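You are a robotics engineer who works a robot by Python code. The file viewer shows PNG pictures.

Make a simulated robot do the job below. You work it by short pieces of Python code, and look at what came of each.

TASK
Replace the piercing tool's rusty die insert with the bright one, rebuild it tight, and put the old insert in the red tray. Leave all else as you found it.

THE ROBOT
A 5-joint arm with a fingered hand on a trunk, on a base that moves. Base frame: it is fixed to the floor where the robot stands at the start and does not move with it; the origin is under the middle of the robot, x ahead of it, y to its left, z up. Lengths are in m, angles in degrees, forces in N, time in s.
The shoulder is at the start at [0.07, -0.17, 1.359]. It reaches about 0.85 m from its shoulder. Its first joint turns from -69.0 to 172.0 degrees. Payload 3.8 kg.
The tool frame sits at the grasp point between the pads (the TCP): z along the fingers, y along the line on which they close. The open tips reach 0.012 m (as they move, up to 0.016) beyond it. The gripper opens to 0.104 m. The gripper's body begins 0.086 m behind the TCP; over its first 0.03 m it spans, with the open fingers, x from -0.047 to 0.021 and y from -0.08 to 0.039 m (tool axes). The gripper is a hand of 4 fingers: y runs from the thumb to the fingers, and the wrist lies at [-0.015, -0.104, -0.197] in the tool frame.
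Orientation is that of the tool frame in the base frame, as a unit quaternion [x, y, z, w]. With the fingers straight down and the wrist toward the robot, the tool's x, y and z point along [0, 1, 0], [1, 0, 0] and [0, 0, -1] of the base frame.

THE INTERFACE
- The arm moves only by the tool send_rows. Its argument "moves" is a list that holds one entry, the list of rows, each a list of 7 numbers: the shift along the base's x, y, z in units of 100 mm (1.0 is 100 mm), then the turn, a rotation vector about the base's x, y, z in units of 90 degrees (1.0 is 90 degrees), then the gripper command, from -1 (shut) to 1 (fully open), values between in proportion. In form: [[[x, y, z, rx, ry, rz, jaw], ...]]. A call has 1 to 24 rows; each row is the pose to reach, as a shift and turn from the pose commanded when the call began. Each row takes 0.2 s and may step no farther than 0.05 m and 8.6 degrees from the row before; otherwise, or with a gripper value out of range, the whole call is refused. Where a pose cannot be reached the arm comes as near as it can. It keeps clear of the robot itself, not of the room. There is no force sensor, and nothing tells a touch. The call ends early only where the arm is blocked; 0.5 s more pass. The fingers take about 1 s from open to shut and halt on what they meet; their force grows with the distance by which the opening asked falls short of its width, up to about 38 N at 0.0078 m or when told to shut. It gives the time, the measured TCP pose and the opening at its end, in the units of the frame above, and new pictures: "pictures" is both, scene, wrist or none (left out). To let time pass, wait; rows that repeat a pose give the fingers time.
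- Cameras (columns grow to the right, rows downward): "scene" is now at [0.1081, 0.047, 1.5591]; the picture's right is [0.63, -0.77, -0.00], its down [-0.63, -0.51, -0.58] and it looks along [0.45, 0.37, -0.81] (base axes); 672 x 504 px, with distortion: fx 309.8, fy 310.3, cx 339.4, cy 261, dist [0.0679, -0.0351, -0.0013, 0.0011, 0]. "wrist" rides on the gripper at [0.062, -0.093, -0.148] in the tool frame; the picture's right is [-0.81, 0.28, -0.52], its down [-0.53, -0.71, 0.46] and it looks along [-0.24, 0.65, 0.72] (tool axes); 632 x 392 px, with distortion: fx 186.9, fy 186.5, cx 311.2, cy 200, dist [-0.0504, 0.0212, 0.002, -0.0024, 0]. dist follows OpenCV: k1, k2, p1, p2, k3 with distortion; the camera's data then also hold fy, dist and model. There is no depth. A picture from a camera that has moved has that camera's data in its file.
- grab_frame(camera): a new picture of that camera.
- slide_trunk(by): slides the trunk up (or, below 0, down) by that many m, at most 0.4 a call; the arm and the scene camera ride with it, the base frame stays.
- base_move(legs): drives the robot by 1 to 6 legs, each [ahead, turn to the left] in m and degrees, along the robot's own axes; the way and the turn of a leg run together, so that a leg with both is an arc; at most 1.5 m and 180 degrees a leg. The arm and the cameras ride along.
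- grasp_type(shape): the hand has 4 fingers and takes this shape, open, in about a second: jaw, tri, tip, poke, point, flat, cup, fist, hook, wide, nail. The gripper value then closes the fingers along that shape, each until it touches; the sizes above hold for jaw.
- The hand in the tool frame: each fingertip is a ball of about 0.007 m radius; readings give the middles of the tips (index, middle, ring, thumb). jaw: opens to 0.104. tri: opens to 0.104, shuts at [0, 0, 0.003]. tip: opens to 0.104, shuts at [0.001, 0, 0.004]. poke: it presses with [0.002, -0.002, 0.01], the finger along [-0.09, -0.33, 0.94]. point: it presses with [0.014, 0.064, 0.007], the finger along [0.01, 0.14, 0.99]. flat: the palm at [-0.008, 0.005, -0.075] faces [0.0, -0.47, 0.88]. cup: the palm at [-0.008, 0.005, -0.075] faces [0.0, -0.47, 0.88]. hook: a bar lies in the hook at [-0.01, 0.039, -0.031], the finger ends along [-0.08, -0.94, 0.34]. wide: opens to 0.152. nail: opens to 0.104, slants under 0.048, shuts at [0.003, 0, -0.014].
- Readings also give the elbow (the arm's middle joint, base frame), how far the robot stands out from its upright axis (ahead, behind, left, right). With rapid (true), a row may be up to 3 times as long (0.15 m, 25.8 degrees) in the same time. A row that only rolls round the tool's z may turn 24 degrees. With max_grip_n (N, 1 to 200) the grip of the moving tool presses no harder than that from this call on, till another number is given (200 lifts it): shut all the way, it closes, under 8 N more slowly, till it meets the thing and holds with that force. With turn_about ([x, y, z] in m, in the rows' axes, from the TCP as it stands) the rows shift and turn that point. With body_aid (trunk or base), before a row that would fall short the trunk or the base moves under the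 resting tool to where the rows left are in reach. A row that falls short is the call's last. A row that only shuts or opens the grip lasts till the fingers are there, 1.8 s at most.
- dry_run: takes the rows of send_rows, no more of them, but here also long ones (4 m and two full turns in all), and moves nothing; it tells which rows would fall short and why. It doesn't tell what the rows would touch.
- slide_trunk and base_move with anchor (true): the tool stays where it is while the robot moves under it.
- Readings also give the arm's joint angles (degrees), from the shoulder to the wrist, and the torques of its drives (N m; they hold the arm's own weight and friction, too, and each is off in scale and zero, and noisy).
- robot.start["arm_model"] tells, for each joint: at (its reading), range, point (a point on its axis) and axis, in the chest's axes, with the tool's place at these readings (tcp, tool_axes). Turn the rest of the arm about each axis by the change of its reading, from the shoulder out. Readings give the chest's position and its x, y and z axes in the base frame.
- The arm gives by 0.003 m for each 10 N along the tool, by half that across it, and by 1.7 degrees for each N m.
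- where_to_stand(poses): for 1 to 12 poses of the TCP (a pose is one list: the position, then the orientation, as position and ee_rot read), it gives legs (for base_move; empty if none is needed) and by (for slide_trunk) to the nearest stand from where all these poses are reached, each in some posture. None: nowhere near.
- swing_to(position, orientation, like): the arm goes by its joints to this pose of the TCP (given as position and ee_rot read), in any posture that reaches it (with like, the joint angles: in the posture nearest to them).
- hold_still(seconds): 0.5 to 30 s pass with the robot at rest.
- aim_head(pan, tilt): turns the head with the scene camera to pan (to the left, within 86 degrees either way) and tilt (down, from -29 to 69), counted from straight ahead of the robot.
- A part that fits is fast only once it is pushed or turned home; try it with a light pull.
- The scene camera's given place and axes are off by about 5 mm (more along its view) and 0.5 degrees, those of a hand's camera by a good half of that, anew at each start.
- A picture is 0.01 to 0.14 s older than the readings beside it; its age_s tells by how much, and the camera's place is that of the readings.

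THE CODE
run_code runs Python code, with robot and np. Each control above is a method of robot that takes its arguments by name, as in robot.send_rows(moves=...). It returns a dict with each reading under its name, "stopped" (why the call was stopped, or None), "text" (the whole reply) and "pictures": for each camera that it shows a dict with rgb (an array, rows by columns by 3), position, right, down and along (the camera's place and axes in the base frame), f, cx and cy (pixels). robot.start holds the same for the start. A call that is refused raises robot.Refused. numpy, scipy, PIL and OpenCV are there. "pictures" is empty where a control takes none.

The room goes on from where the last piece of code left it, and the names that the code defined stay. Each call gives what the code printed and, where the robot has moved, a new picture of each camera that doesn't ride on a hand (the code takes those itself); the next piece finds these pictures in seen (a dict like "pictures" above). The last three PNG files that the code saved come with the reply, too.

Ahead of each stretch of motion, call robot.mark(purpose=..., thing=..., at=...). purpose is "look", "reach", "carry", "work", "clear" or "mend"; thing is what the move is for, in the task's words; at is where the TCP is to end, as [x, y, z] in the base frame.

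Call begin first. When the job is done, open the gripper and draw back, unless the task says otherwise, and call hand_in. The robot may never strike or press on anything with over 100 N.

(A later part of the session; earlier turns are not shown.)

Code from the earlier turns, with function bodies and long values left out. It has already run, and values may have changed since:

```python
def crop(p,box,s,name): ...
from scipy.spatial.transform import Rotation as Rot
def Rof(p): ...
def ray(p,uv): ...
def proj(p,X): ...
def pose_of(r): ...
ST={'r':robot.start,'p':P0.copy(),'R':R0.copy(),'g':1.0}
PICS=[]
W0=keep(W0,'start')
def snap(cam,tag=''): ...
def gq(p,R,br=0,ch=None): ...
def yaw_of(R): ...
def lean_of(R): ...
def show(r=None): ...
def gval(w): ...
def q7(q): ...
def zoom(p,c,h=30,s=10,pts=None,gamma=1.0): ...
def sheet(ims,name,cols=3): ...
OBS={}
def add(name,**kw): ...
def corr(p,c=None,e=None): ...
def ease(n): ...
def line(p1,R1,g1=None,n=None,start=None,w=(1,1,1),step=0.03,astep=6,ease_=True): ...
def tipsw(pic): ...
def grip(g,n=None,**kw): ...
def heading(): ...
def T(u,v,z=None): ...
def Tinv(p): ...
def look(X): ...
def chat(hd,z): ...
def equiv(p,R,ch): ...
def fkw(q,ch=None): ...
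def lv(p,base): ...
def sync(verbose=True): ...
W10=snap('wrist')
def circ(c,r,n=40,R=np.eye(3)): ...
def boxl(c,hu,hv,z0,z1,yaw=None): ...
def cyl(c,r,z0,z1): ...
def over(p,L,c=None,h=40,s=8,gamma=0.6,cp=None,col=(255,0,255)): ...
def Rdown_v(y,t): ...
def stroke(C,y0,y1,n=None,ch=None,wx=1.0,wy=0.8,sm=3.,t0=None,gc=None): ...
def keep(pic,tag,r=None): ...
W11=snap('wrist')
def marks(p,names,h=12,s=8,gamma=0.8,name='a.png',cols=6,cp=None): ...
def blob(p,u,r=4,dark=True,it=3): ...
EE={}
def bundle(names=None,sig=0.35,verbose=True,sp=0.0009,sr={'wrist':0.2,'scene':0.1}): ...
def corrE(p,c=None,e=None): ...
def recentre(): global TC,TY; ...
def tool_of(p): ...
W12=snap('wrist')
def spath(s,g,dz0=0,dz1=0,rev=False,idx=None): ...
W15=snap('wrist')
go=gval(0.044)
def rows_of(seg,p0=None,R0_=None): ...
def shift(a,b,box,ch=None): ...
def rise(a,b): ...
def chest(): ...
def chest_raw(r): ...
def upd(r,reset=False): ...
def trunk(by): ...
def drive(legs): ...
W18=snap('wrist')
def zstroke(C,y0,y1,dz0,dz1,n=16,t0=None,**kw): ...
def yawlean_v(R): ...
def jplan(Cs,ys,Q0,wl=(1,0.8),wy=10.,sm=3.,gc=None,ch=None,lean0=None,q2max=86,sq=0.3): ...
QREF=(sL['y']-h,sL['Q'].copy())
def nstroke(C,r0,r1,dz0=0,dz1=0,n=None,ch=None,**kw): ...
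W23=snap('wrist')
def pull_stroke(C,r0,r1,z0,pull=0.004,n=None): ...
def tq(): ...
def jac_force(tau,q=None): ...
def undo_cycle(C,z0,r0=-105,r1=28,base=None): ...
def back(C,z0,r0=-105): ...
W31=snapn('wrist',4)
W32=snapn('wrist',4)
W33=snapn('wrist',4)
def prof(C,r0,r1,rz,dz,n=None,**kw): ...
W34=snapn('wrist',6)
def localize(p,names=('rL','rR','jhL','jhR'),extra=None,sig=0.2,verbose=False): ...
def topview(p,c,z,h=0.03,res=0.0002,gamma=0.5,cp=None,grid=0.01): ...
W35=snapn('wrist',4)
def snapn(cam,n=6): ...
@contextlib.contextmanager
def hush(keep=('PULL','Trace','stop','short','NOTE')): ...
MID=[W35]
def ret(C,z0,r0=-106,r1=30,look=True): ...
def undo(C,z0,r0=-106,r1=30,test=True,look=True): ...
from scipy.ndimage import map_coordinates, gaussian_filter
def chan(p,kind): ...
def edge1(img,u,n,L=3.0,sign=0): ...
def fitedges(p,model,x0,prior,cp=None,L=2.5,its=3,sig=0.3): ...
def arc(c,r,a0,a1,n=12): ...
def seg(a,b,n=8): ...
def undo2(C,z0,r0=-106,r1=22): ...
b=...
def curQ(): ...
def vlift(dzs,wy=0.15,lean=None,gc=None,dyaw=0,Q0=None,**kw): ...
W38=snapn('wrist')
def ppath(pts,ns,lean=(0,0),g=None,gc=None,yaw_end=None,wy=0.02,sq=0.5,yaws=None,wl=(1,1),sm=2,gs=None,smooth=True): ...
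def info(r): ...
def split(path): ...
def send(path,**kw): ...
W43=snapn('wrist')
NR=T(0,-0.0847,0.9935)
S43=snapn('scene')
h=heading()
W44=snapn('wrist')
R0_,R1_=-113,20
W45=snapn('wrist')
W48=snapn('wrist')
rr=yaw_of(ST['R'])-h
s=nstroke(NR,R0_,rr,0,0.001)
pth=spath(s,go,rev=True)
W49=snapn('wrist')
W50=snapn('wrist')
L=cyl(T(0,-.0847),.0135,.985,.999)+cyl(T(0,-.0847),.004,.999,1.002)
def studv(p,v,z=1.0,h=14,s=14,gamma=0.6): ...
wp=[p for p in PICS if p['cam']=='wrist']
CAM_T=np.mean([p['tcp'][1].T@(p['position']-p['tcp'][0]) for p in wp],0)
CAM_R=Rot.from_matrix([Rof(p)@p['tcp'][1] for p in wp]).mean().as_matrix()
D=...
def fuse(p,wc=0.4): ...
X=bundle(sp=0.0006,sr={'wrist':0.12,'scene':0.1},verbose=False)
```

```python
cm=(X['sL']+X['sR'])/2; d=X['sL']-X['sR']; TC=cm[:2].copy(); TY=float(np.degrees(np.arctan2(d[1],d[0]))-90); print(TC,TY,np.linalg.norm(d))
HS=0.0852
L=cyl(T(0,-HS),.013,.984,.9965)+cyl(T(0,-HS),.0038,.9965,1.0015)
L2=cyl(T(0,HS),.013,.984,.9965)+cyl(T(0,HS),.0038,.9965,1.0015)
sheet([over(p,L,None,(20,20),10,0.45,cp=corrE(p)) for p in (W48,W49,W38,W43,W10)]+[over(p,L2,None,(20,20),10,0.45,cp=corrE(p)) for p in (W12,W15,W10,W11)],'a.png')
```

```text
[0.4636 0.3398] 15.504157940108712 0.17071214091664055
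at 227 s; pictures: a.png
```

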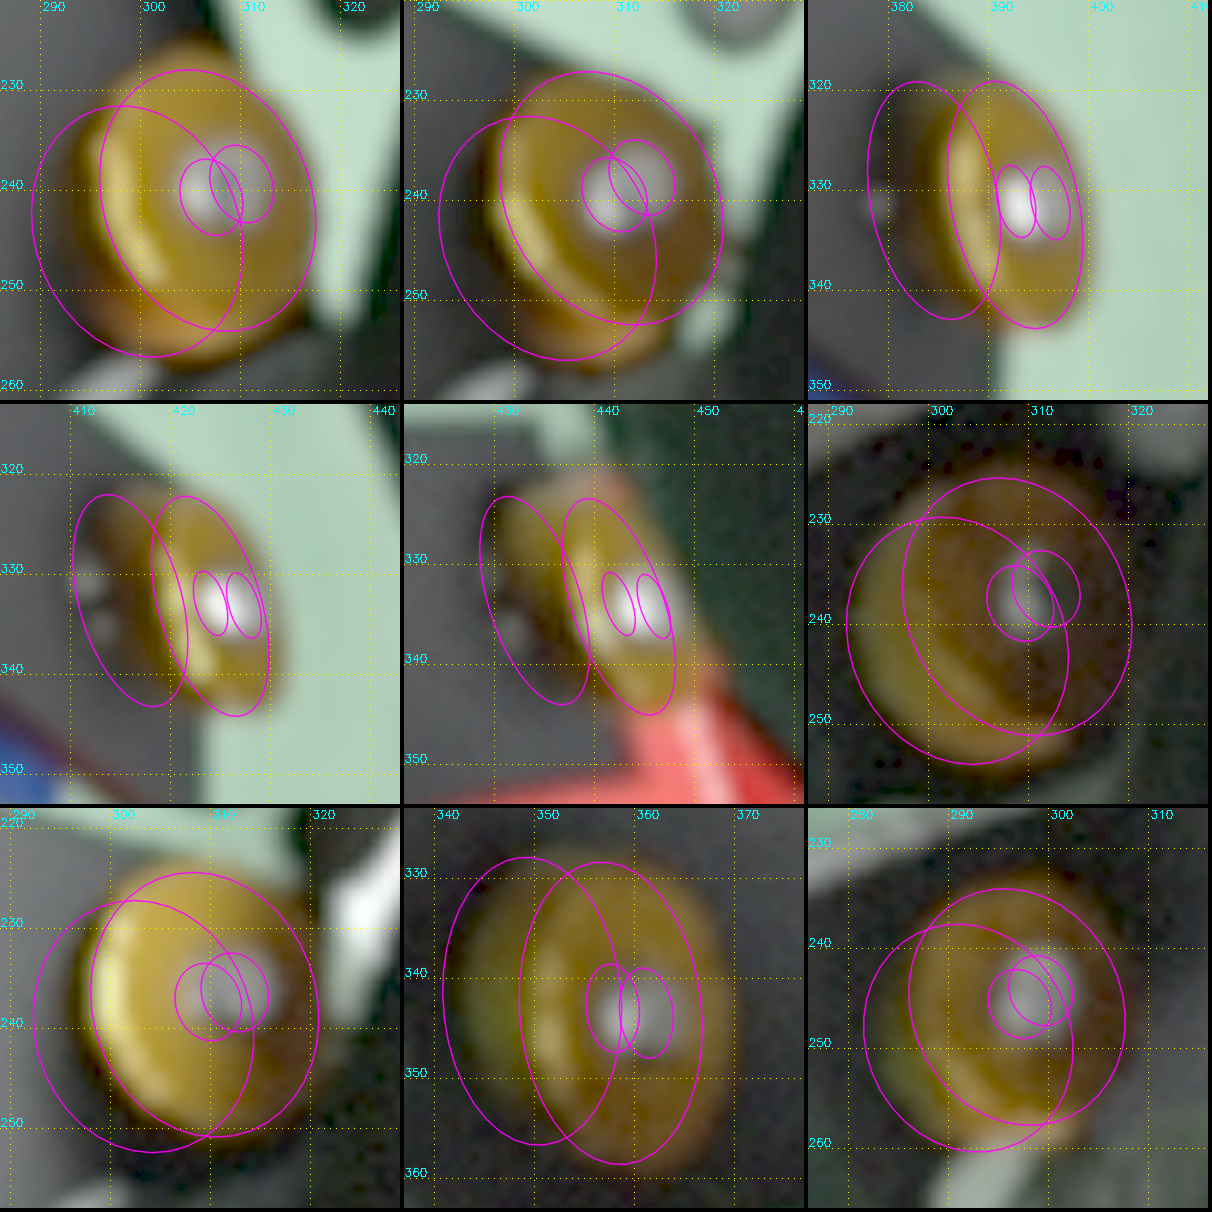

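```python
def camtool():
    """calibrated hand camera in the tool frame"""
    d=dict(W0); d['position']=CAM_T; d['right'],d['down'],d['along']=CAM_R; d['i']=-1; return corr(d)
def inhand(p,uv,zw):
    """tool-frame point on the pixel's ray at world height zw"""
    o,d=ray(camtool(),uv); P,R=p['tool'] if 'tool' in p else p['tcp']; t=(zw-(P+R@o)[2])/(R@d)[2]; return o+t*d
def axis_in_hand(p,uv,zw,zt=0.0033):
    a=inhand(p,uv,zw); up=p['tool'][1].T@[0,0,1.]; return a+up*(zt-a[2])/up[2]
for n,p,uv in (('W12',W12,(311.3,236.5)),('W15',W15,(313,235.9)),('W18',W18,(312.7,237.2)),('W35',W35,(310.8,236)),('W45',W45,(313.3,237)),('W48',W48,(310,239.6)),('W49',W49,(312.5,238)),('W50',W50,(314,234.8))):
    a=axis_in_hand(p,uv,1.0015); print(n,(a*1000).round(1),'axis by cmd',Tinv(p['cmd'][0]+p['cmd'][1]@a))
_snap=snap
def snap(cam,tag=''):
    d=_snap(cam,tag); return fuse(d) if cam=='wrist' else d
```

```text
W12 [ 0.7 -1.2  3.3] axis by cmd [0.0005 0.0861 0.9935]
W15 [-0.   0.6  3.3] axis by cmd [0.0007 0.0861 0.9939]
W18 [-0.2 -0.6  3.3] axis by cmd [0.0005 0.0849 0.9935]
W35 [0.4 0.2 3.3] axis by cmd [0.001  0.0856 0.9965]
W45 [-1.  -1.5  3.3] axis by cmd [-0.0003 -0.0835  0.9935]
W48 [ 0.8 -4.1  3.3] axis by cmd [-0.0011 -0.0859  0.9946]
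W49 [-1.  -2.4  3.3] axis by cmd [-0.0011 -0.0851  0.994 ]
W50 [-1.1  1.3  3.3] axis by cmd [-0.0001 -0.0862  0.9935]
at 227 s; pictures: none, as the robot has not moved
```

```python
NR=T(-0.0007,-0.0857,0.9925); GCL=np.array([0.0013,-0.0003,0.0033])
s=nstroke(NR,R0_,R1_,0,0.0005,gc=GCL); pth=spath(s,-1)
send([(s['P'][0],s['R'][0],go)])
robot.mark(purpose='work',thing='right nut of the piercing tool',at=s['P'][-1].tolist())
t0=tq(); grip(-1,28); W51=snapn('wrist',3)
f=np.array(ST['r']['fingertips']); 
if abs(f[0,1]-f[1,1])<0.0035 and abs(f[3,0])<0.003:
    send(pth[:5]); print(ST['r']['fingertips'])
W52=snapn('wrist',3)
sheet([zoom(p,(305,238),(30,28),9,None,0.45) for p in (W51,W52)],'a.png',3)
```

```text
t 228.7 p [0.4842 0.2565 0.9932] yaw -67.99 lean [-1.15 -0.11] err [-0.5  0.2 -2.6] open 0.044 q [ -11.1   34.7  105.2 -110.2  115.2] tq [ 3.82 11.    4.82 -0.26  0.08] chest [-0.0407, 0.3552, 1.4865] hd 45.32 stopped None
t 230.2 p [0.4847 0.2581 0.9948] yaw -67.99 lean [-1.15 -0.11] err [-0.   1.8 -1. ] open 0.0154 q [ -11.    34.7  105.2 -110.3  115.2] tq [ 3.63 10.03  5.15  0.02  0.04] chest [-0.0405, 0.3546, 1.4865] hd 45.31 stopped None
[[0.0104, 0.0132, 0.0045], [-0.0089, 0.0134, 0.0026], [-0.0246, -0.0073, -0.0583], [-0.0004, -0.0188, 0.0032]]
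t 231.7 p [0.484  0.254  0.9951] yaw -28.92 lean [-1.34  0.01] err [-1.4 -1.8 -0.9] open 0.0126 q [-27.2  43.9 114.4 -83.9  96.2] tq [ 2.49 11.96  6.24  0.48 -0.03] chest [-0.0402, 0.3521, 1.4872] hd 45.30 stopped None
[[0.0083, 0.0161, 0.0051], [-0.01, 0.0085, 0.0019], [-0.0262, -0.0036, -0.0659], [0.0095, -0.016, 0.0011]]
at 232 s; pictures: scene, a.png
```

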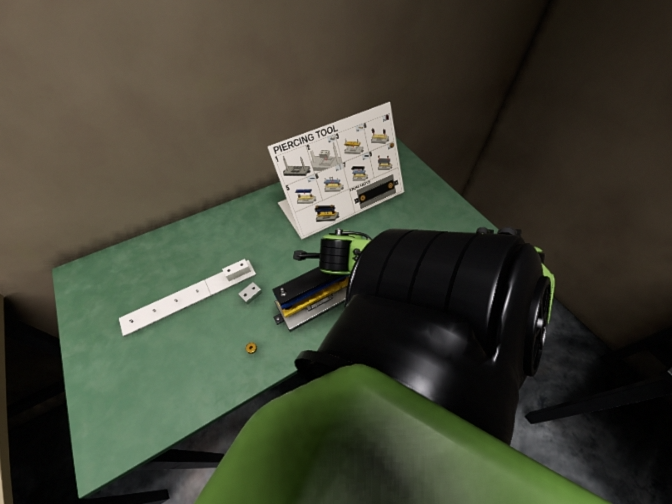

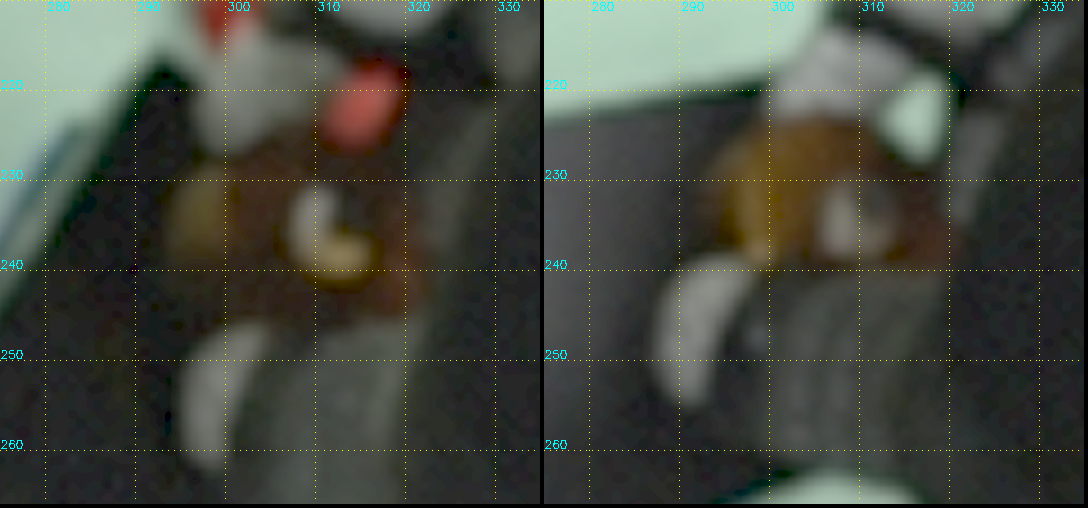

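```python
def turnto(C,rels,gcs,dz=0,**kw):
    rels=np.atleast_1d(rels).astype(float); out=[]; Q=None
    for r_,g_ in zip(rels,gcs):
        Q0=np.stack([np.interp([r_],QREF[0],QREF[1][:,k]) for k in range(5)],1) if Q is None else Q
        s=jplan(np.array([C])+[0,0,dz],np.array([r_+heading()]),Q0,gc=g_,**kw); Q=s['Q']; out.append((s['P'][0],s['R'][0],ST['g']))
    return out
def state():
    r=ST['r'];P,R=pose_of(r); f=np.array(r['fingertips'])*1000
    print('NOTE rel %.1f'%(yaw_of(R)-heading()),'tips',f[0,:2],f[1,:2],f[3,:2],'give(tool)',(R.T@(P-ST['p'])*1000).round(1),'tq',tq())
rr=yaw_of(ST['R'])-h
state()
pth=turnto(NR,[rr,rr],[GCL-[0.003,0,0],GCL-[0.006,0,0]]); print([lean_of(p[1]) for p in pth])
send(pth); state()
```

```text
NOTE rel -74.2 tips [ 8.3 16.1] [-10.    8.5] [  9.5 -16. ] give(tool) [-2.2 -0.4  0.8] tq [ 2.49 11.96  6.24  0.48 -0.03]
[array([-1.3067, -0.1457]), array([-1.1909, -0.1588])]
t 232.6 p [0.489  0.2632 0.9948] yaw -28.56 lean [-1.08  0.02] err [ 0.7  2.2 -1. ] open 0.0119 q [-25.7  43.1 113.8 -84.1  94.9] tq [ 0.02 13.31  3.91 -1.12 -0.11] chest [-0.0388, 0.3557, 1.4864] hd 45.36 stopped None
NOTE rel -73.9 tips [8.4 7.1] [-11.1  15.1] [-16.  -14.8] give(tool) [ 2.3 -0.4  1. ] tq [ 0.02 13.31  3.91 -1.12 -0.11]
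at 233 s; pictures: scene
```

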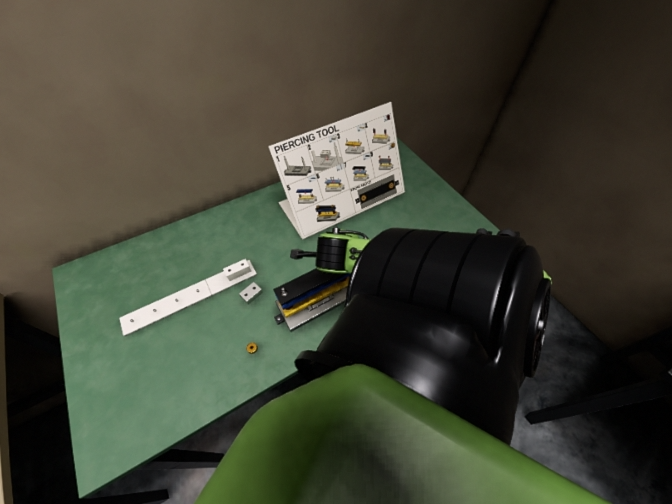

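```python
grip(go); state()
GCN=np.array([0.0003,-0.0005,0.0033])
s=nstroke(NR,rr,R1_,0.0003,0.0007,gc=GCN); send([(s['P'][0],s['R'][0],go)])
grip(-1,14); state()
pth=spath(s,-1); send(pth[:5]); state()
def okgrip(lim=0.007):
    f=np.array(ST['r']['fingertips']); return abs(f[3,0])<lim and f[3,1]<-0.012
if okgrip(): send(pth[5:]); state()
W53=snapn('wrist',3)
sheet([zoom(p,(305,238),(30,28),9,None,0.45) for p in (W53,)],'a.png',3)
```

```text
t 234.1 p [0.4876 0.2614 0.9949] yaw -28.66 lean [-1.06 -0.23] err [-0.7  0.4 -0.9] open 0.0444 q [-25.7  43.  113.8 -84.2  94.7] tq [ 1.63 11.42  4.44  0.03  0.06] chest [-0.0405, 0.3546, 1.4868] hd 45.31 stopped None
[[0.009, 0.0303, 0.0041], [-0.0093, 0.0282, 0.0039], [-0.0246, -0.0067, -0.0569], [-0.0001, -0.0307, 0.0036]]
NOTE rel -74.0 tips [ 9.  30.3] [-9.3 28.2] [ -0.1 -30.7] give(tool) [ 0.  -0.8  0.9] tq [ 1.63 11.42  4.44  0.03  0.06]
t 234.8 p [0.4859 0.2572 0.995 ] yaw -28.82 lean [-1.34  0.01] err [-0.2  0.7 -1.1] open 0.0442 q [-26.7  43.7 114.1 -83.7  95.7] tq [ 1.38 10.87  4.08  0.    0.05] chest [-0.0405, 0.3544, 1.4868] hd 45.32 stopped None
t 236.3 p [0.4864 0.2567 0.9947] yaw -28.82 lean [-1.43 -0.05] err [ 0.3  0.2 -1.4] open 0.0212 q [-26.8  43.8 114.  -83.7  95.7] tq [ 0.77 10.15  3.94  0.11  0.09] chest [-0.04, 0.3545, 1.4868] hd 45.32 stopped None
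[[0.0091, 0.0152, 0.0039], [-0.0099, 0.014, 0.0049], [-0.0246, -0.0077, -0.0552], [-0.0006, -0.0217, 0.0032]]
NOTE rel -74.1 tips [ 9.1 15.2] [-9.9 14. ] [ -0.6 -21.7] give(tool) [0.3 0.2 1.4] tq [ 0.77 10.15  3.94  0.11  0.09]
t 237.9 p [0.4857 0.2576 0.9952] yaw 10.39 lean [-1.92 -0.34] err [-0.6  0.8 -1.1] open 0.017 q [-44.1  61.  113.6 -48.   86.9] tq [-1.67 10.83  3.45 -0.05  0.01] chest [-0.0398, 0.3557, 1.4885] hd 45.33 stopped None
NOTE rel -34.9 tips [ 9.1 15.2] [-9.9 14. ] [  1. -19.] give(tool) [ 0.9 -0.4  1.1] tq [-1.67 10.83  3.45 -0.05  0.01]
t 239.7 p [0.4867 0.2577 0.9956] yaw 65.34 lean [-2.14 -3.87] err [ 0.6  0.4 -0.9] open 0.017 q [-53.9  76.8  99.8   0.   58.7] tq [ 0.97 10.01  1.46  0.41  0.03] chest [-0.0387, 0.356, 1.4876] hd 45.32 stopped None
NOTE rel 20.0 tips [ 9.1 15.2] [-7.9 15.1] [ -0.4 -19.1] give(tool) [-0.4  0.6  1. ] tq [ 0.97 10.01  1.46  0.41  0.03]
at 240 s; pictures: scene, a.png
```

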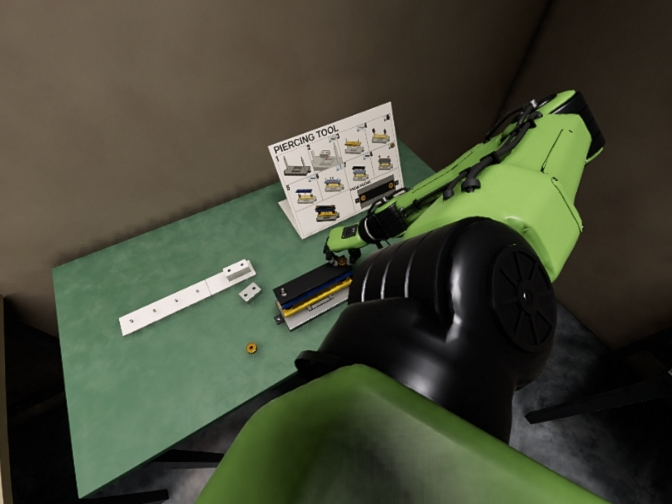

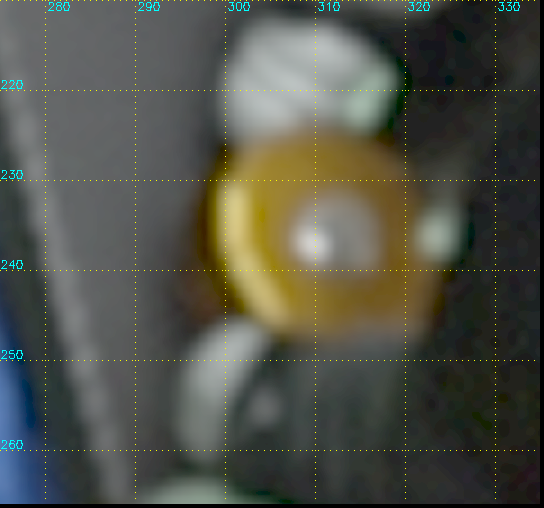

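```python
def ret(C,z0,r0,r1,gc=GCN):
    zz=(ST['p']+ST['R']@gc-C)[2]; rr=yaw_of(ST['R'])-heading()
    s=nstroke(C,r0,rr,z0,zz,gc=gc); send(spath(s,go,rev=True))
def plain(C,z0,r0,r1,dz=0.0005,F=14):
    grip(-1,F); assert okgrip(0.004),ST['r']['fingertips']
    s=nstroke(C,r0,r1,z0,z0+dz,gc=GCN); send(spath(s,-1)); state(); assert okgrip()
z0=0.0007; RS_=[]
with hush():
    for k in range(5):
        grip(go); RS_.append(snapn('wrist',3)); ret(NR,z0,R0_,R1_); plain(NR,z0,R0_,R1_); z0+=0.0005
    grip(go); RS_.append(snapn('wrist',3))
sheet([zoom(p,(307,238),(20,20),10,None,0.6) for p in RS_],'a.png',3)
```

```text
NOTE rel 19.8 tips [ 8.4 13.6] [-10.4  14.7] [ -1.1 -17.3] give(tool) [1.4 0.1 0.4] tq [ 1.66 11.41  0.75 -0.14  0.05]
NOTE rel 20.0 tips [ 9.2 14.2] [-7.6 16.1] [ -0.5 -18.3] give(tool) [ 2.4 -0.5  0.7] tq [ 0.83 11.18  0.6  -0.04  0.03]
NOTE rel 20.0 tips [ 8.6 14.7] [-9. 15.] [ -0.8 -18.2] give(tool) [1.1 0.7 1. ] tq [ 1.61 11.    0.6  -0.05  0.06]
NOTE rel 20.0 tips [ 7.9 15.8] [-10.3  13.9] [ -0.9 -17.4] give(tool) [-0.9 -1.4 -0.1] tq [ 0.58 10.71  3.16  0.94  0.18]
NOTE rel 19.9 tips [ 9.3 15. ] [-9.1 14.7] [ -0.8 -17.6] give(tool) [ 0.5  1.6 -1.2] tq [-0.12  8.98  1.47  0.4   0.1 ]
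at 296 s; pictures: scene, a.png
```

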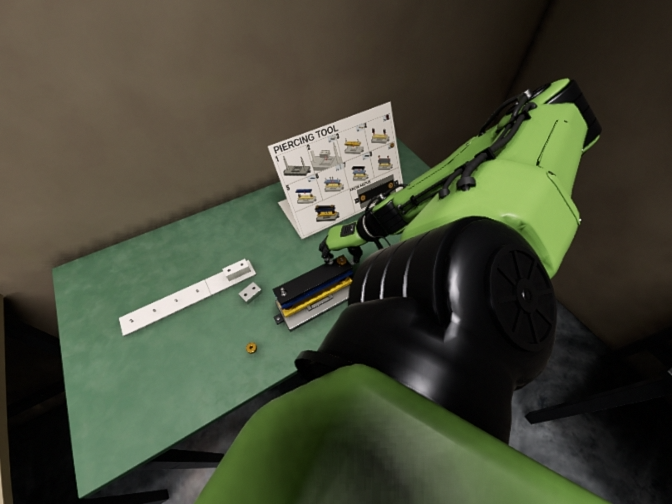

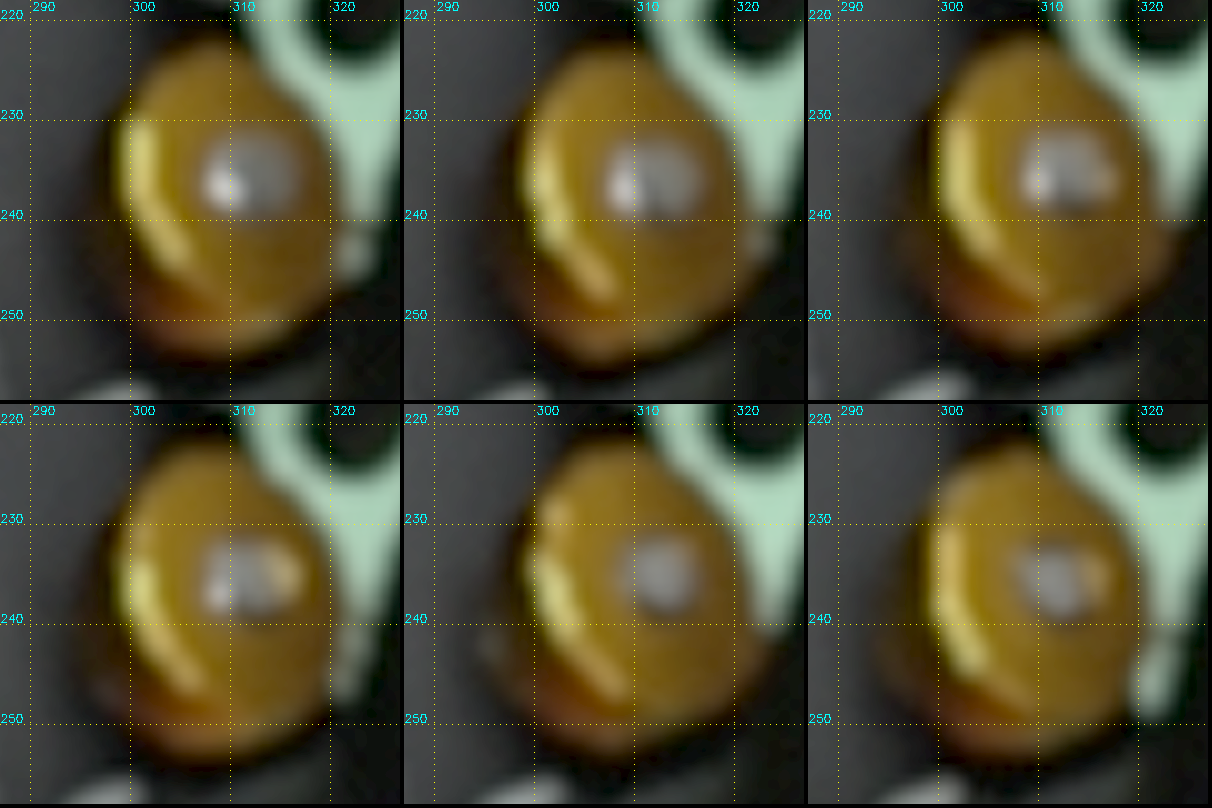

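```python
def studness(p):
    f=p['rgb'].astype(float); a=gaussian_filter(f[...,2],0.8)/(gaussian_filter(f[...,0],0.8)+3); return a[231:241,308:317].max()
print([studness(p).round(2) for p in RS_+[a,b]] if isinstance(a,dict) else [studness(p).round(2) for p in RS_+[W38,W53]])
def pulled(C,z0,r0,r1,F=16):
    grip(-1,F); assert okgrip(0.004),ST['r']['fingertips']
    s=prof(C,r0,r1,[r0,r0+8,r0+16,r1],[z0,z0+0.002,z0+0.003,z0+0.005],gc=GCN); send(spath(s,-1)); state(); assert okgrip()
    p=snapn('wrist',4); print('NOTE stud',studness(p)); return p
PP=[]
with hush():
    for k in range(4):
        if k: grip(go)
        ret(NR,z0,R0_,R1_); PP.append(pulled(NR,z0,R0_,R1_)); z0+=0.0004
        if studness(PP[-1])<0.55: break
print(k)
sheet([zoom(p,(307,238),(22,20),10,None,0.6) for p in PP],'a.png',3)
```

```text
[np.float64(0.96), np.float64(0.92), np.float64(0.9), np.float64(0.92), np.float64(0.89), np.float64(0.87), np.float64(0.1), np.float64(0.95)]
NOTE rel 19.9 tips [ 9.  15.6] [-8.7 13.5] [ -1.1 -18.2] give(tool) [-0.7 -1.1  2.1] tq [ 2.61 10.21  2.76  1.15  0.21]
NOTE stud 0.956585530647168
NOTE rel 19.9 tips [10.8 15.9] [-8.9 13.5] [ -0.1 -17.2] give(tool) [-1.4 -0.   2. ] tq [ 3.18 10.31  1.63  0.8   0.12]
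NOTE stud 0.9485043739528967
NOTE rel 19.9 tips [ 8.9 14.8] [-10.3  13.6] [  0.4 -17. ] give(tool) [0.  0.4 1.2] tq [ 2.24 12.02  0.78  0.27  0.1 ]
NOTE stud 0.9548079361329113
NOTE rel 20.0 tips [ 9.7 15.1] [-9.4 15.5] [ -1.3 -16.8] give(tool) [0.1 0.6 1.4] tq [ 2.54 10.43  2.16  0.88  0.15]
NOTE stud 0.9663788186880521
3
at 338 s; pictures: scene, a.png
```

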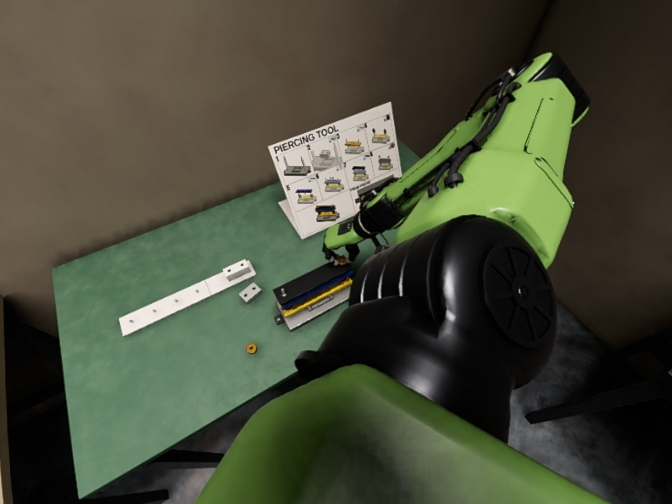

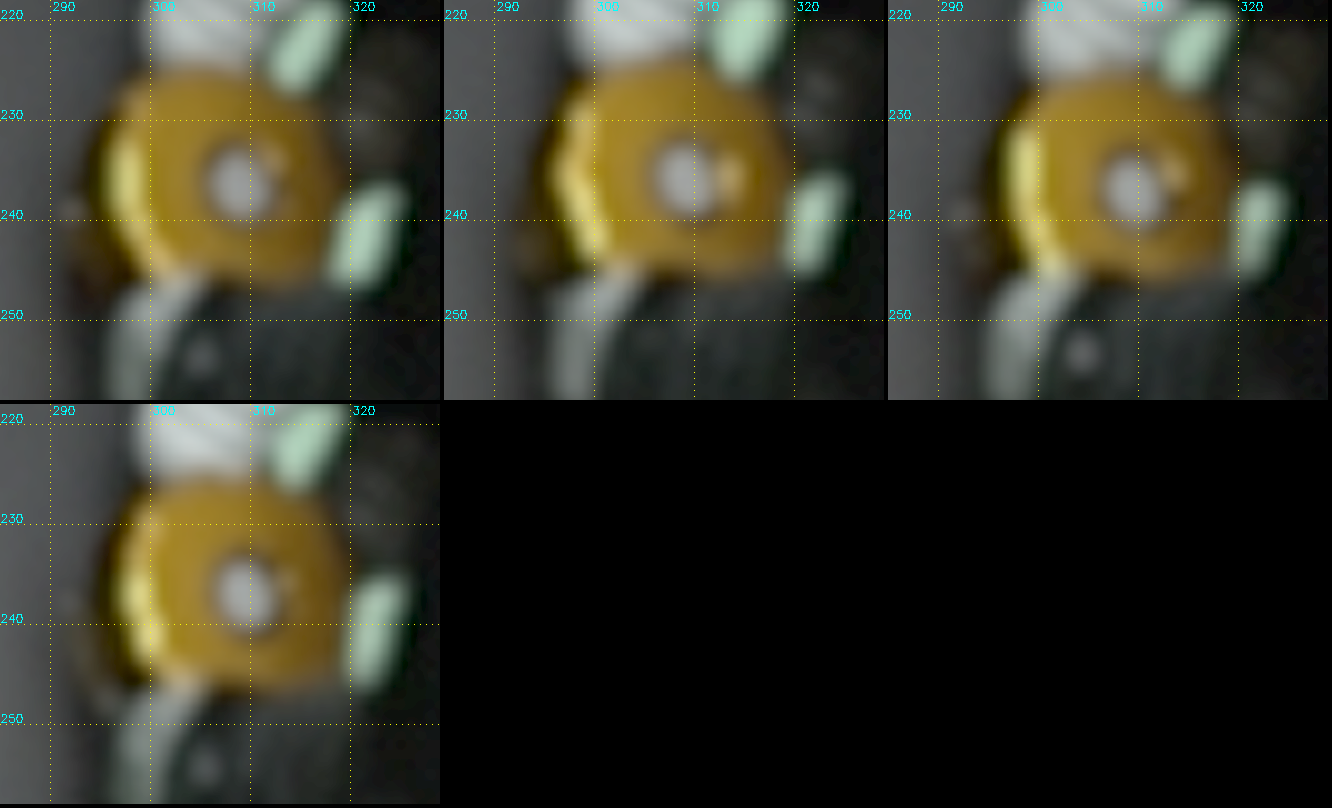

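```python
z0=0.004; PP=[]
with hush():
    for k in range(4):
        grip(go)
        ret(NR,z0,R0_,R1_); PP.append(pulled(NR,z0,R0_,R1_,18)); z0+=0.0003
        if studness(PP[-1])<0.55: break
print(k)
sheet([zoom(p,(307,238),(22,20),10,None,0.6) for p in PP],'a.png',3)
```

```text
NOTE rel 20.0 tips [10.  13.7] [-8.8 15.1] [ -2.2 -17.3] give(tool) [ 0.7  0.3 -0.1] tq [1.94 8.86 0.69 0.03 0.04]
NOTE stud 0.8783904723621816
NOTE rel 19.9 tips [ 9.5 16.4] [-8.5 14.2] [  1.5 -17.2] give(tool) [ 0.7  0.6 -0.9] tq [ 1.61 10.04  1.48  0.58  0.2 ]
NOTE stud 0.6492842954474884
NOTE rel 19.9 tips [ 8.3 15.1] [-9.3 13.6] [  0.2 -16.6] give(tool) [-0.6  1.2 -0.7] tq [1.87 9.68 0.5  0.13 0.09]
NOTE stud 0.3145717629333556
2
at 371 s; pictures: scene, a.png
```

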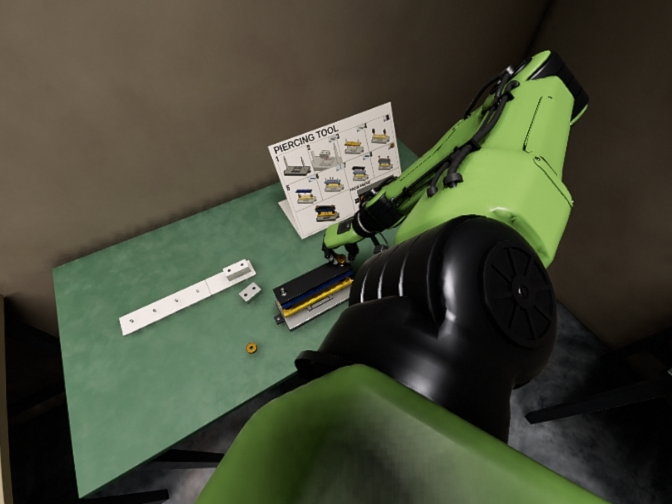

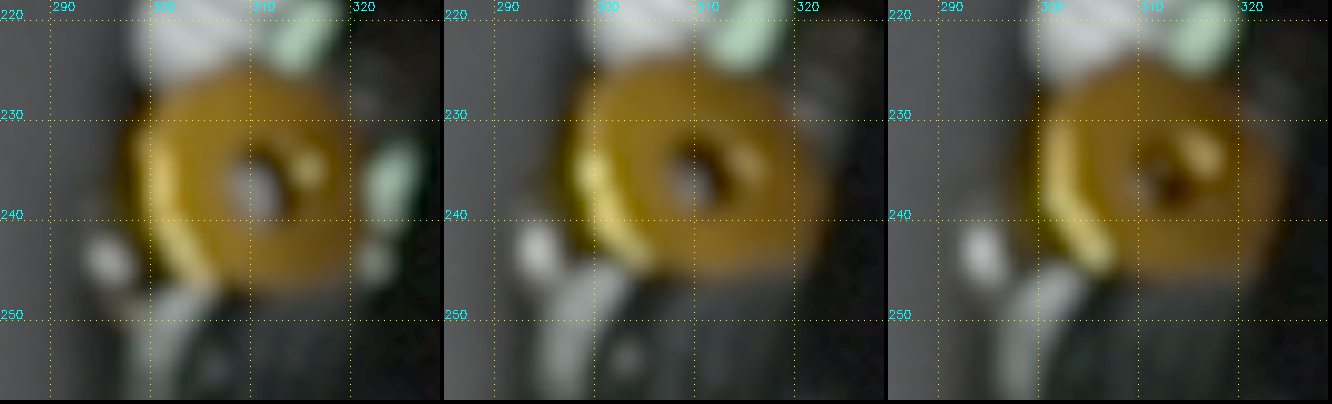

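```python
C=ST['p']+ST['R']@GCN; print(lean_of(ST['R']),C-NR)
rel=np.array([20,12,4,-4,-12,-20,-28,-36],float); dz=np.array([0,1.5,3,5,8,12,18,25])
Q0=np.stack([np.interp(rel,QREF[0],QREF[1][:,k]) for k in range(5)],1)
u=jplan(C+np.outer(dz,[0,0,.001]),rel+h,Q0,gc=GCN); print(u['t'].round(1))
NT2=T(0.02,0.26,0.8600)
robot.mark(purpose='carry',thing='right nut of the piercing tool',at=NT2.tolist())
send(spath(u,-1)); W54=snapn('wrist'); state()
sheet([zoom(W54,(300,240),(40,32),10,None,0.6)],'a.png',3)
```

```text
[ 3.3936 -2.337 ] [-0.     -0.      0.0096]
[[ 4.7 -5.9]
 [ 5.5 -6.2]
 [ 5.3 -5.5]
 [ 4.6 -4.7]
 [ 3.9 -3.8]
 [ 3.  -2.6]
 [ 2.2 -1.3]
 [ 1.3  0.3]]
t 372.9 p [0.4866 0.2567 1.0316] yaw 9.09 lean [1.37 0.19] err [ 0.1 -0.1  1.2] open 0.0163 q [-59.   87.5 119.  -49.  118. ] tq [ 2.09  9.04  1.5  -0.17  0.14] chest [-0.0405, 0.3552, 1.4861] hd 45.31 stopped None
NOTE rel -36.2 tips [ 8.3 15.1] [-9.3 13.6] [  0.  -15.8] give(tool) [-0.1  0.1 -1.2] tq [ 2.09  9.04  1.5  -0.17  0.14]
at 373 s; pictures: scene, a.png
```

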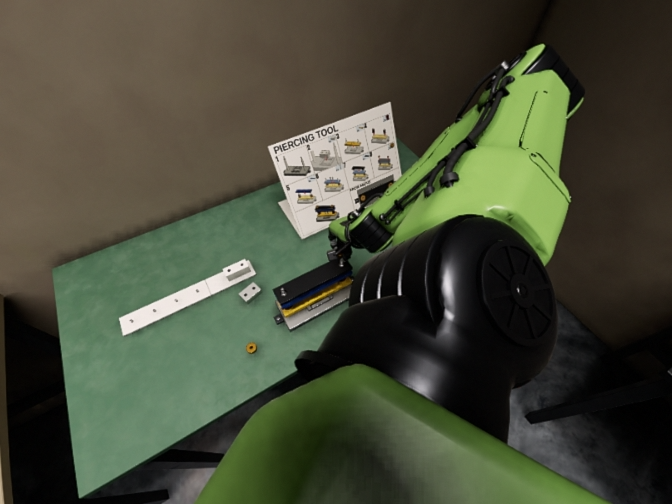

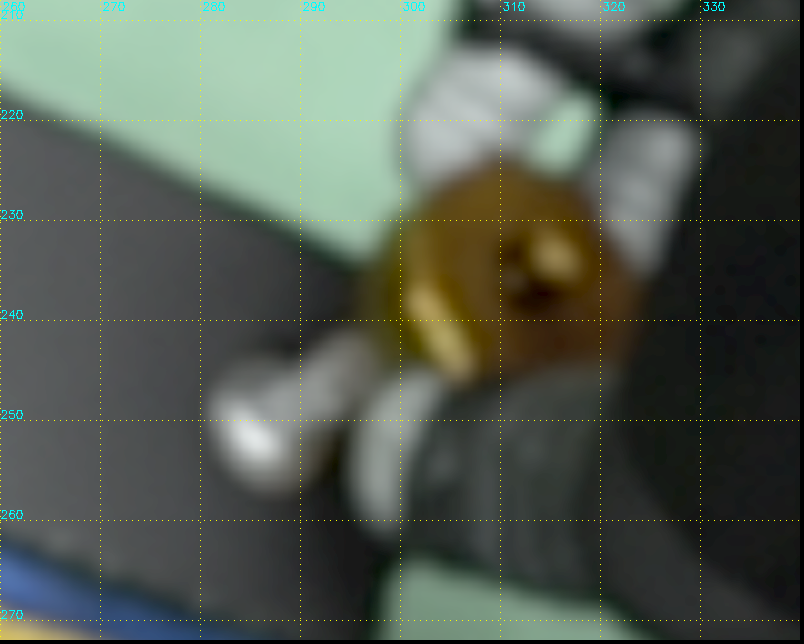

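```python
r=ppath([T(0.0,-0.03,1.03),T(0.01,0.15,1.03),T(0.02,0.24,0.97),NT2+[0,0,0.025],NT2+[0,0,0.005]],[3,5,3,3,2],lean=(0,0)); info(r); print(r['Q'].round(0))
send(r['path']); t0=tq(); W55=snapn('wrist')
r=ppath([NT2],[2]); send(r['path']); print(jac_force(tq()-t0)); W56=snapn('wrist')
sheet([zoom(p,(305,240),(40,32),8,None,0.6) for p in (W55,W56)],'a.png',3)
```

```text
yaw [ -6.  -3.  -5. -10. -11.  -7.  -1.   5.  12.  18.  23.  27.  28.  29.  30.  30.  30.] 
lean [1.3 1.6 3.9 4.1 2.8 1.4 0.6 0.2 0.3 0.1 0.  0.3 0.1 0.1 0.1 0.  0. ] end [-0.01 -0.01] [  2.  -0.  77. -42.  -0.] rot 6.5 step 0.036
[[-58.  86. 119. -49. 116.]
 [-51.  75. 120. -50. 101.]
 [-43.  63. 122. -56.  89.]
 [-35.  52. 124. -66.  80.]
 [-27.  41. 125. -73.  68.]
 [-21.  34. 124. -76.  57.]
 [-16.  27. 124. -77.  46.]
 [-12.  21. 122. -77.  35.]
 [ -9.  15. 120. -76.  25.]
 [ -7.  10. 115. -72.  17.]
 [ -4.   6. 109. -68.   9.]
 [ -1.   2. 102. -63.   4.]
 [ -1.   1.  96. -58.   2.]
 [  0.   0.  89. -52.   1.]
 [  2.  -0.  82. -46.  -0.]
 [  2.  -0.  79. -44.  -0.]
 [  2.  -0.  77. -42.  -0.]]
t 376.5 p [0.4155 0.5954 0.8702] yaw 45.33 lean [ 0.42 -0.17] err [ 1.8 -0.6  1.9] open 0.0163 q [  2.7   0.1  76.4 -42.5  -0.1] tq [6.41 0.9  6.72 0.63 0.14] chest [-0.0406, 0.3557, 1.4862] hd 45.32 stopped None
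t 377.3 p [0.4137 0.5963 0.8638] yaw 45.33 lean [ 0.36 -0.02] err [-0.   0.3  0.5] open 0.0163 q [  3.1   0.   74.9 -41.3  -0.1] tq [7.64 0.81 5.69 0.85 0.09] chest [-0.0408, 0.3554, 1.4862] hd 45.32 stopped None
[ 3.6309  3.6321 -6.3166]
at 377 s; pictures: scene, a.png
```

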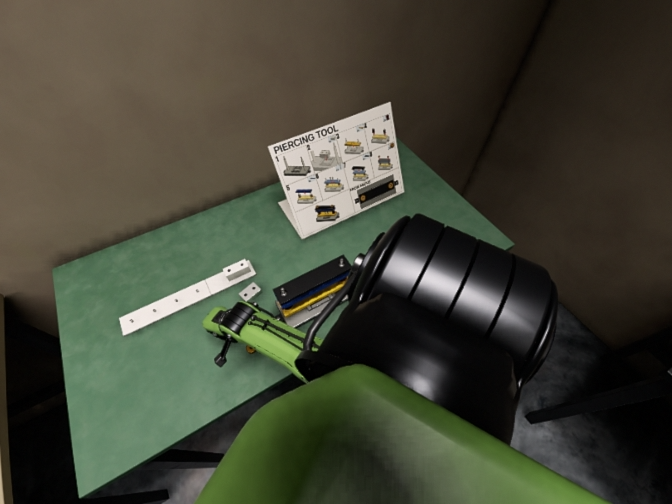

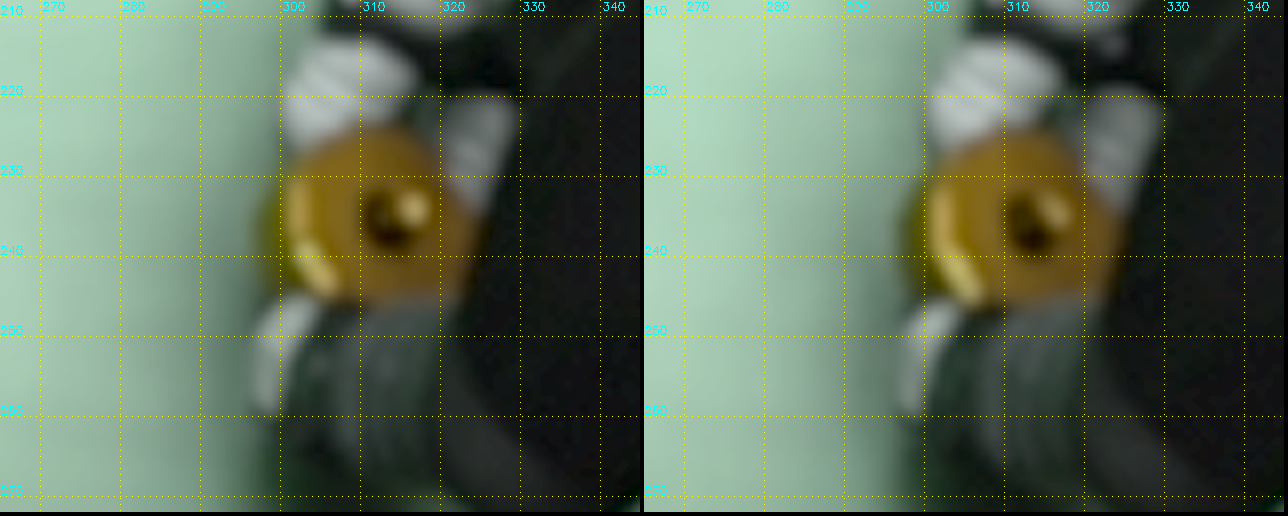

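```python
robot.mark(purpose='clear',thing='right nut of the piercing tool',at=T(-0.04,0.2,1.13).tolist())
grip(go); W57=snapn('wrist')
c,Cc=chest(); ptop=c+Cc@np.array([0.485,-0.205,0]); ptop[2]=1.135
r=ppath([NT2+[0,0,0.04],ptop],[2,6],g=gval(0.068)); info(r); send(r['path'])
W58=snapn('wrist')
robot.mark(purpose='reach',thing='black top plate',at=T(0,0,0.981).tolist())
drive([[0,(TY+6-heading())/1.0]]); h=heading(); print(h-TY,Tinv(chest()[0]))
trunk(-0.10); sync()
look(T(0.04,0.03,0.92))
S59=snapn('scene'); W59=snapn('wrist'); print(S59['head'],Tinv(S59['position']),Tinv(ST['p']))
crop(W59,(0,0,632,392),2,'b.png'); sheet([zoom(S59,proj(corr(S59),T(0.02,0.05,0.92))[0],(100,70),6,None,0.7)],'a.png')
```

```text
t 378.7 p [0.4136 0.5964 0.864 ] yaw 45.33 lean [ 0.36 -0.02] err [-0.1  0.4  0.7] open 0.0444 q [  3.1   0.   74.9 -41.4  -0.1] tq [6.91 1.16 6.3  0.7  0.12] chest [-0.0408, 0.3554, 1.4862] hd 45.32 stopped None
[[0.0081, 0.0296, 0.0047], [-0.0083, 0.0294, 0.0033], [-0.0252, -0.0057, -0.0568], [-0.0002, -0.0297, 0.0033]]
yaw [30. 30. 30. 29. 27. 25. 23. 21. 18.] 
lean [0.  0.  0.2 0.  0.  0.  0.  0.  0. ] end [-0.01 -0.  ] [ 10.   8. 124. -98.  13.] rot 2.8 step 0.040
t 380.8 p [0.4474 0.5563 1.1379] yaw 33.18 lean [ 0.26 -0.01] err [ 0.3  0.5 -0.4] open 0.0673 q [ 10.    8.1 124.  -98.1  13.2] tq [8.58 3.29 5.24 0.63 0.02] chest [-0.0406, 0.3556, 1.4861] hd 45.32 stopped None
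t 382.5 p [0.4886 0.3441 1.1373] yaw 9.65 lean [ 0.34 -0.13] err [ 2.3  1.6 -1.1] open 0.0673 q [ 10.1   8.  123.8 -98.1  13.1] tq [8.15 4.05 5.   0.59 0.11] chest [-0.0407, 0.3543, 1.4876] hd 21.65 stopped None
sync shift [ 1.8  1.3 -0.8] spread [0.6 0.4 0.1] meas-cmd [ 0.5  0.3 -0.3] rot [-0.15  0.33  0.05]
6.142979317554406 [-0.4821  0.1488  1.4872]
t 384.3 p [0.4875 0.3441 1.0393] yaw 9.66 lean [ 0.25 -0.06] err [-0.6  0.3  1.7] open 0.0673 q [ 10.3   8.  123.8 -98.2  13.1] tq [8.02 3.38 5.36 0.77 0.05] chest [-0.0402, 0.3542, 1.3875] hd 21.69 stopped None
sync shift [0. 0. 0.] spread [0.6 0.4 0.1] meas-cmd [-0.6  0.3  1.7] rot [-0.07  0.26  0.05]
t 385.8 p [0.4895 0.3438 1.0374] yaw 9.73 lean [ 0.34 -0.13] err [ 1.4 -0.  -0.2] open 0.0673 q [ 10.2   8.  123.8 -98.2  13.1] tq [8.34 3.53 5.22 0.72 0.1 ] chest [-0.0401, 0.3542, 1.3875] hd 21.69 stopped None
[-20.8, 54.6] [-0.3599  0.1358  1.5865] [ 0.0247 -0.0026  1.0376]
at 386 s; pictures: scene, b.png, a.png
```

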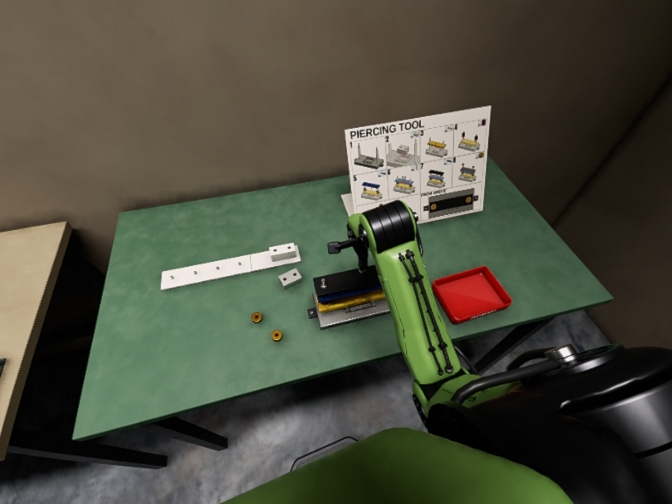

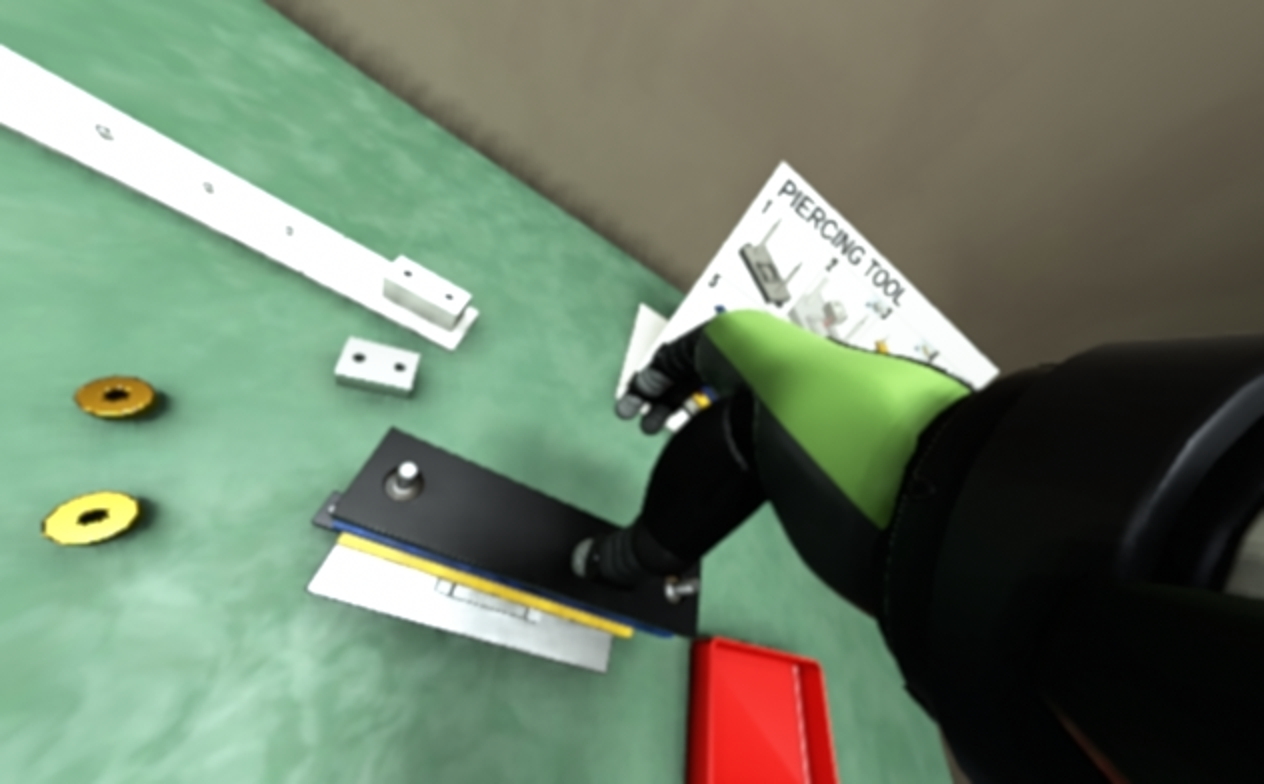

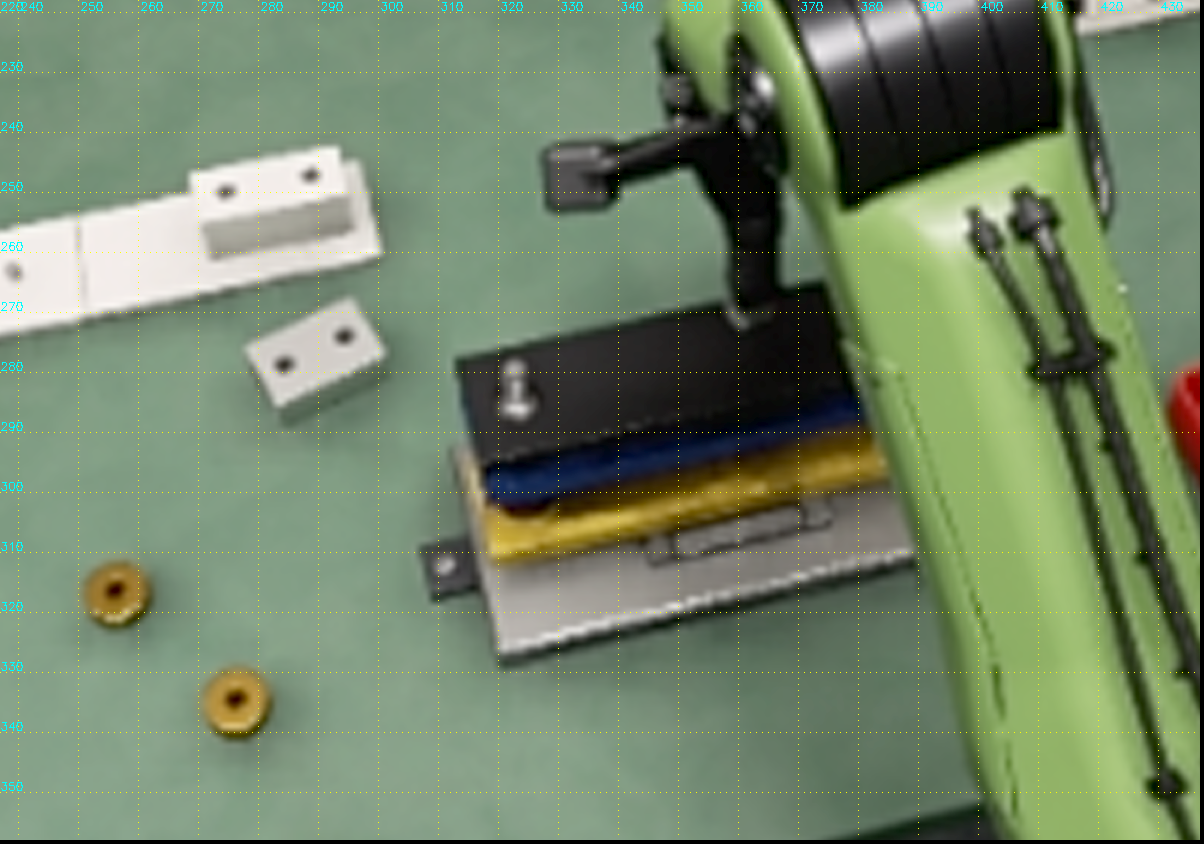

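```python
def auto_add(p,names,r=None):
    ob={}
    for n in names:
        u=proj(corrE(p),X[n])[0]; b=blob(p,u,r or (5 if p['cam']=='wrist' else 3))
        if np.linalg.norm(b-u)<2.5: OBS[n][p['i']]=b; ob[n]=(b-u).round(1)
    print(p['i'],ob)
auto_add(W59,('rL','rR','jhL','jhR')); auto_add(S59,('rL','rR','jhL','jhR')); auto_add(S43,('jhL','jhR'))
sheet([zoom(W59,(200,255),(55,48),8,None,0.6),zoom(W59,(320,300),(40,40),8,None,0.6)],'a.png',2)
sheet([zoom(S59,(345,297),(45,36),12,None,0.6)],'b.png',2)
```

```text
107 {'rL': array([ 0.1, -0. ]), 'rR': array([0.1, 0.1]), 'jhL': array([0.4, 0.1]), 'jhR': array([ 0.2, -0.1])}
106 {'rL': array([-0. , -0.3]), 'rR': array([ 0. , -0.3]), 'jhL': array([-0.1, -0.3]), 'jhR': array([-0.1, -0.2])}
77 {'jhR': array([0.3, 0.6])}
at 386 s; pictures: a.png, b.png
```

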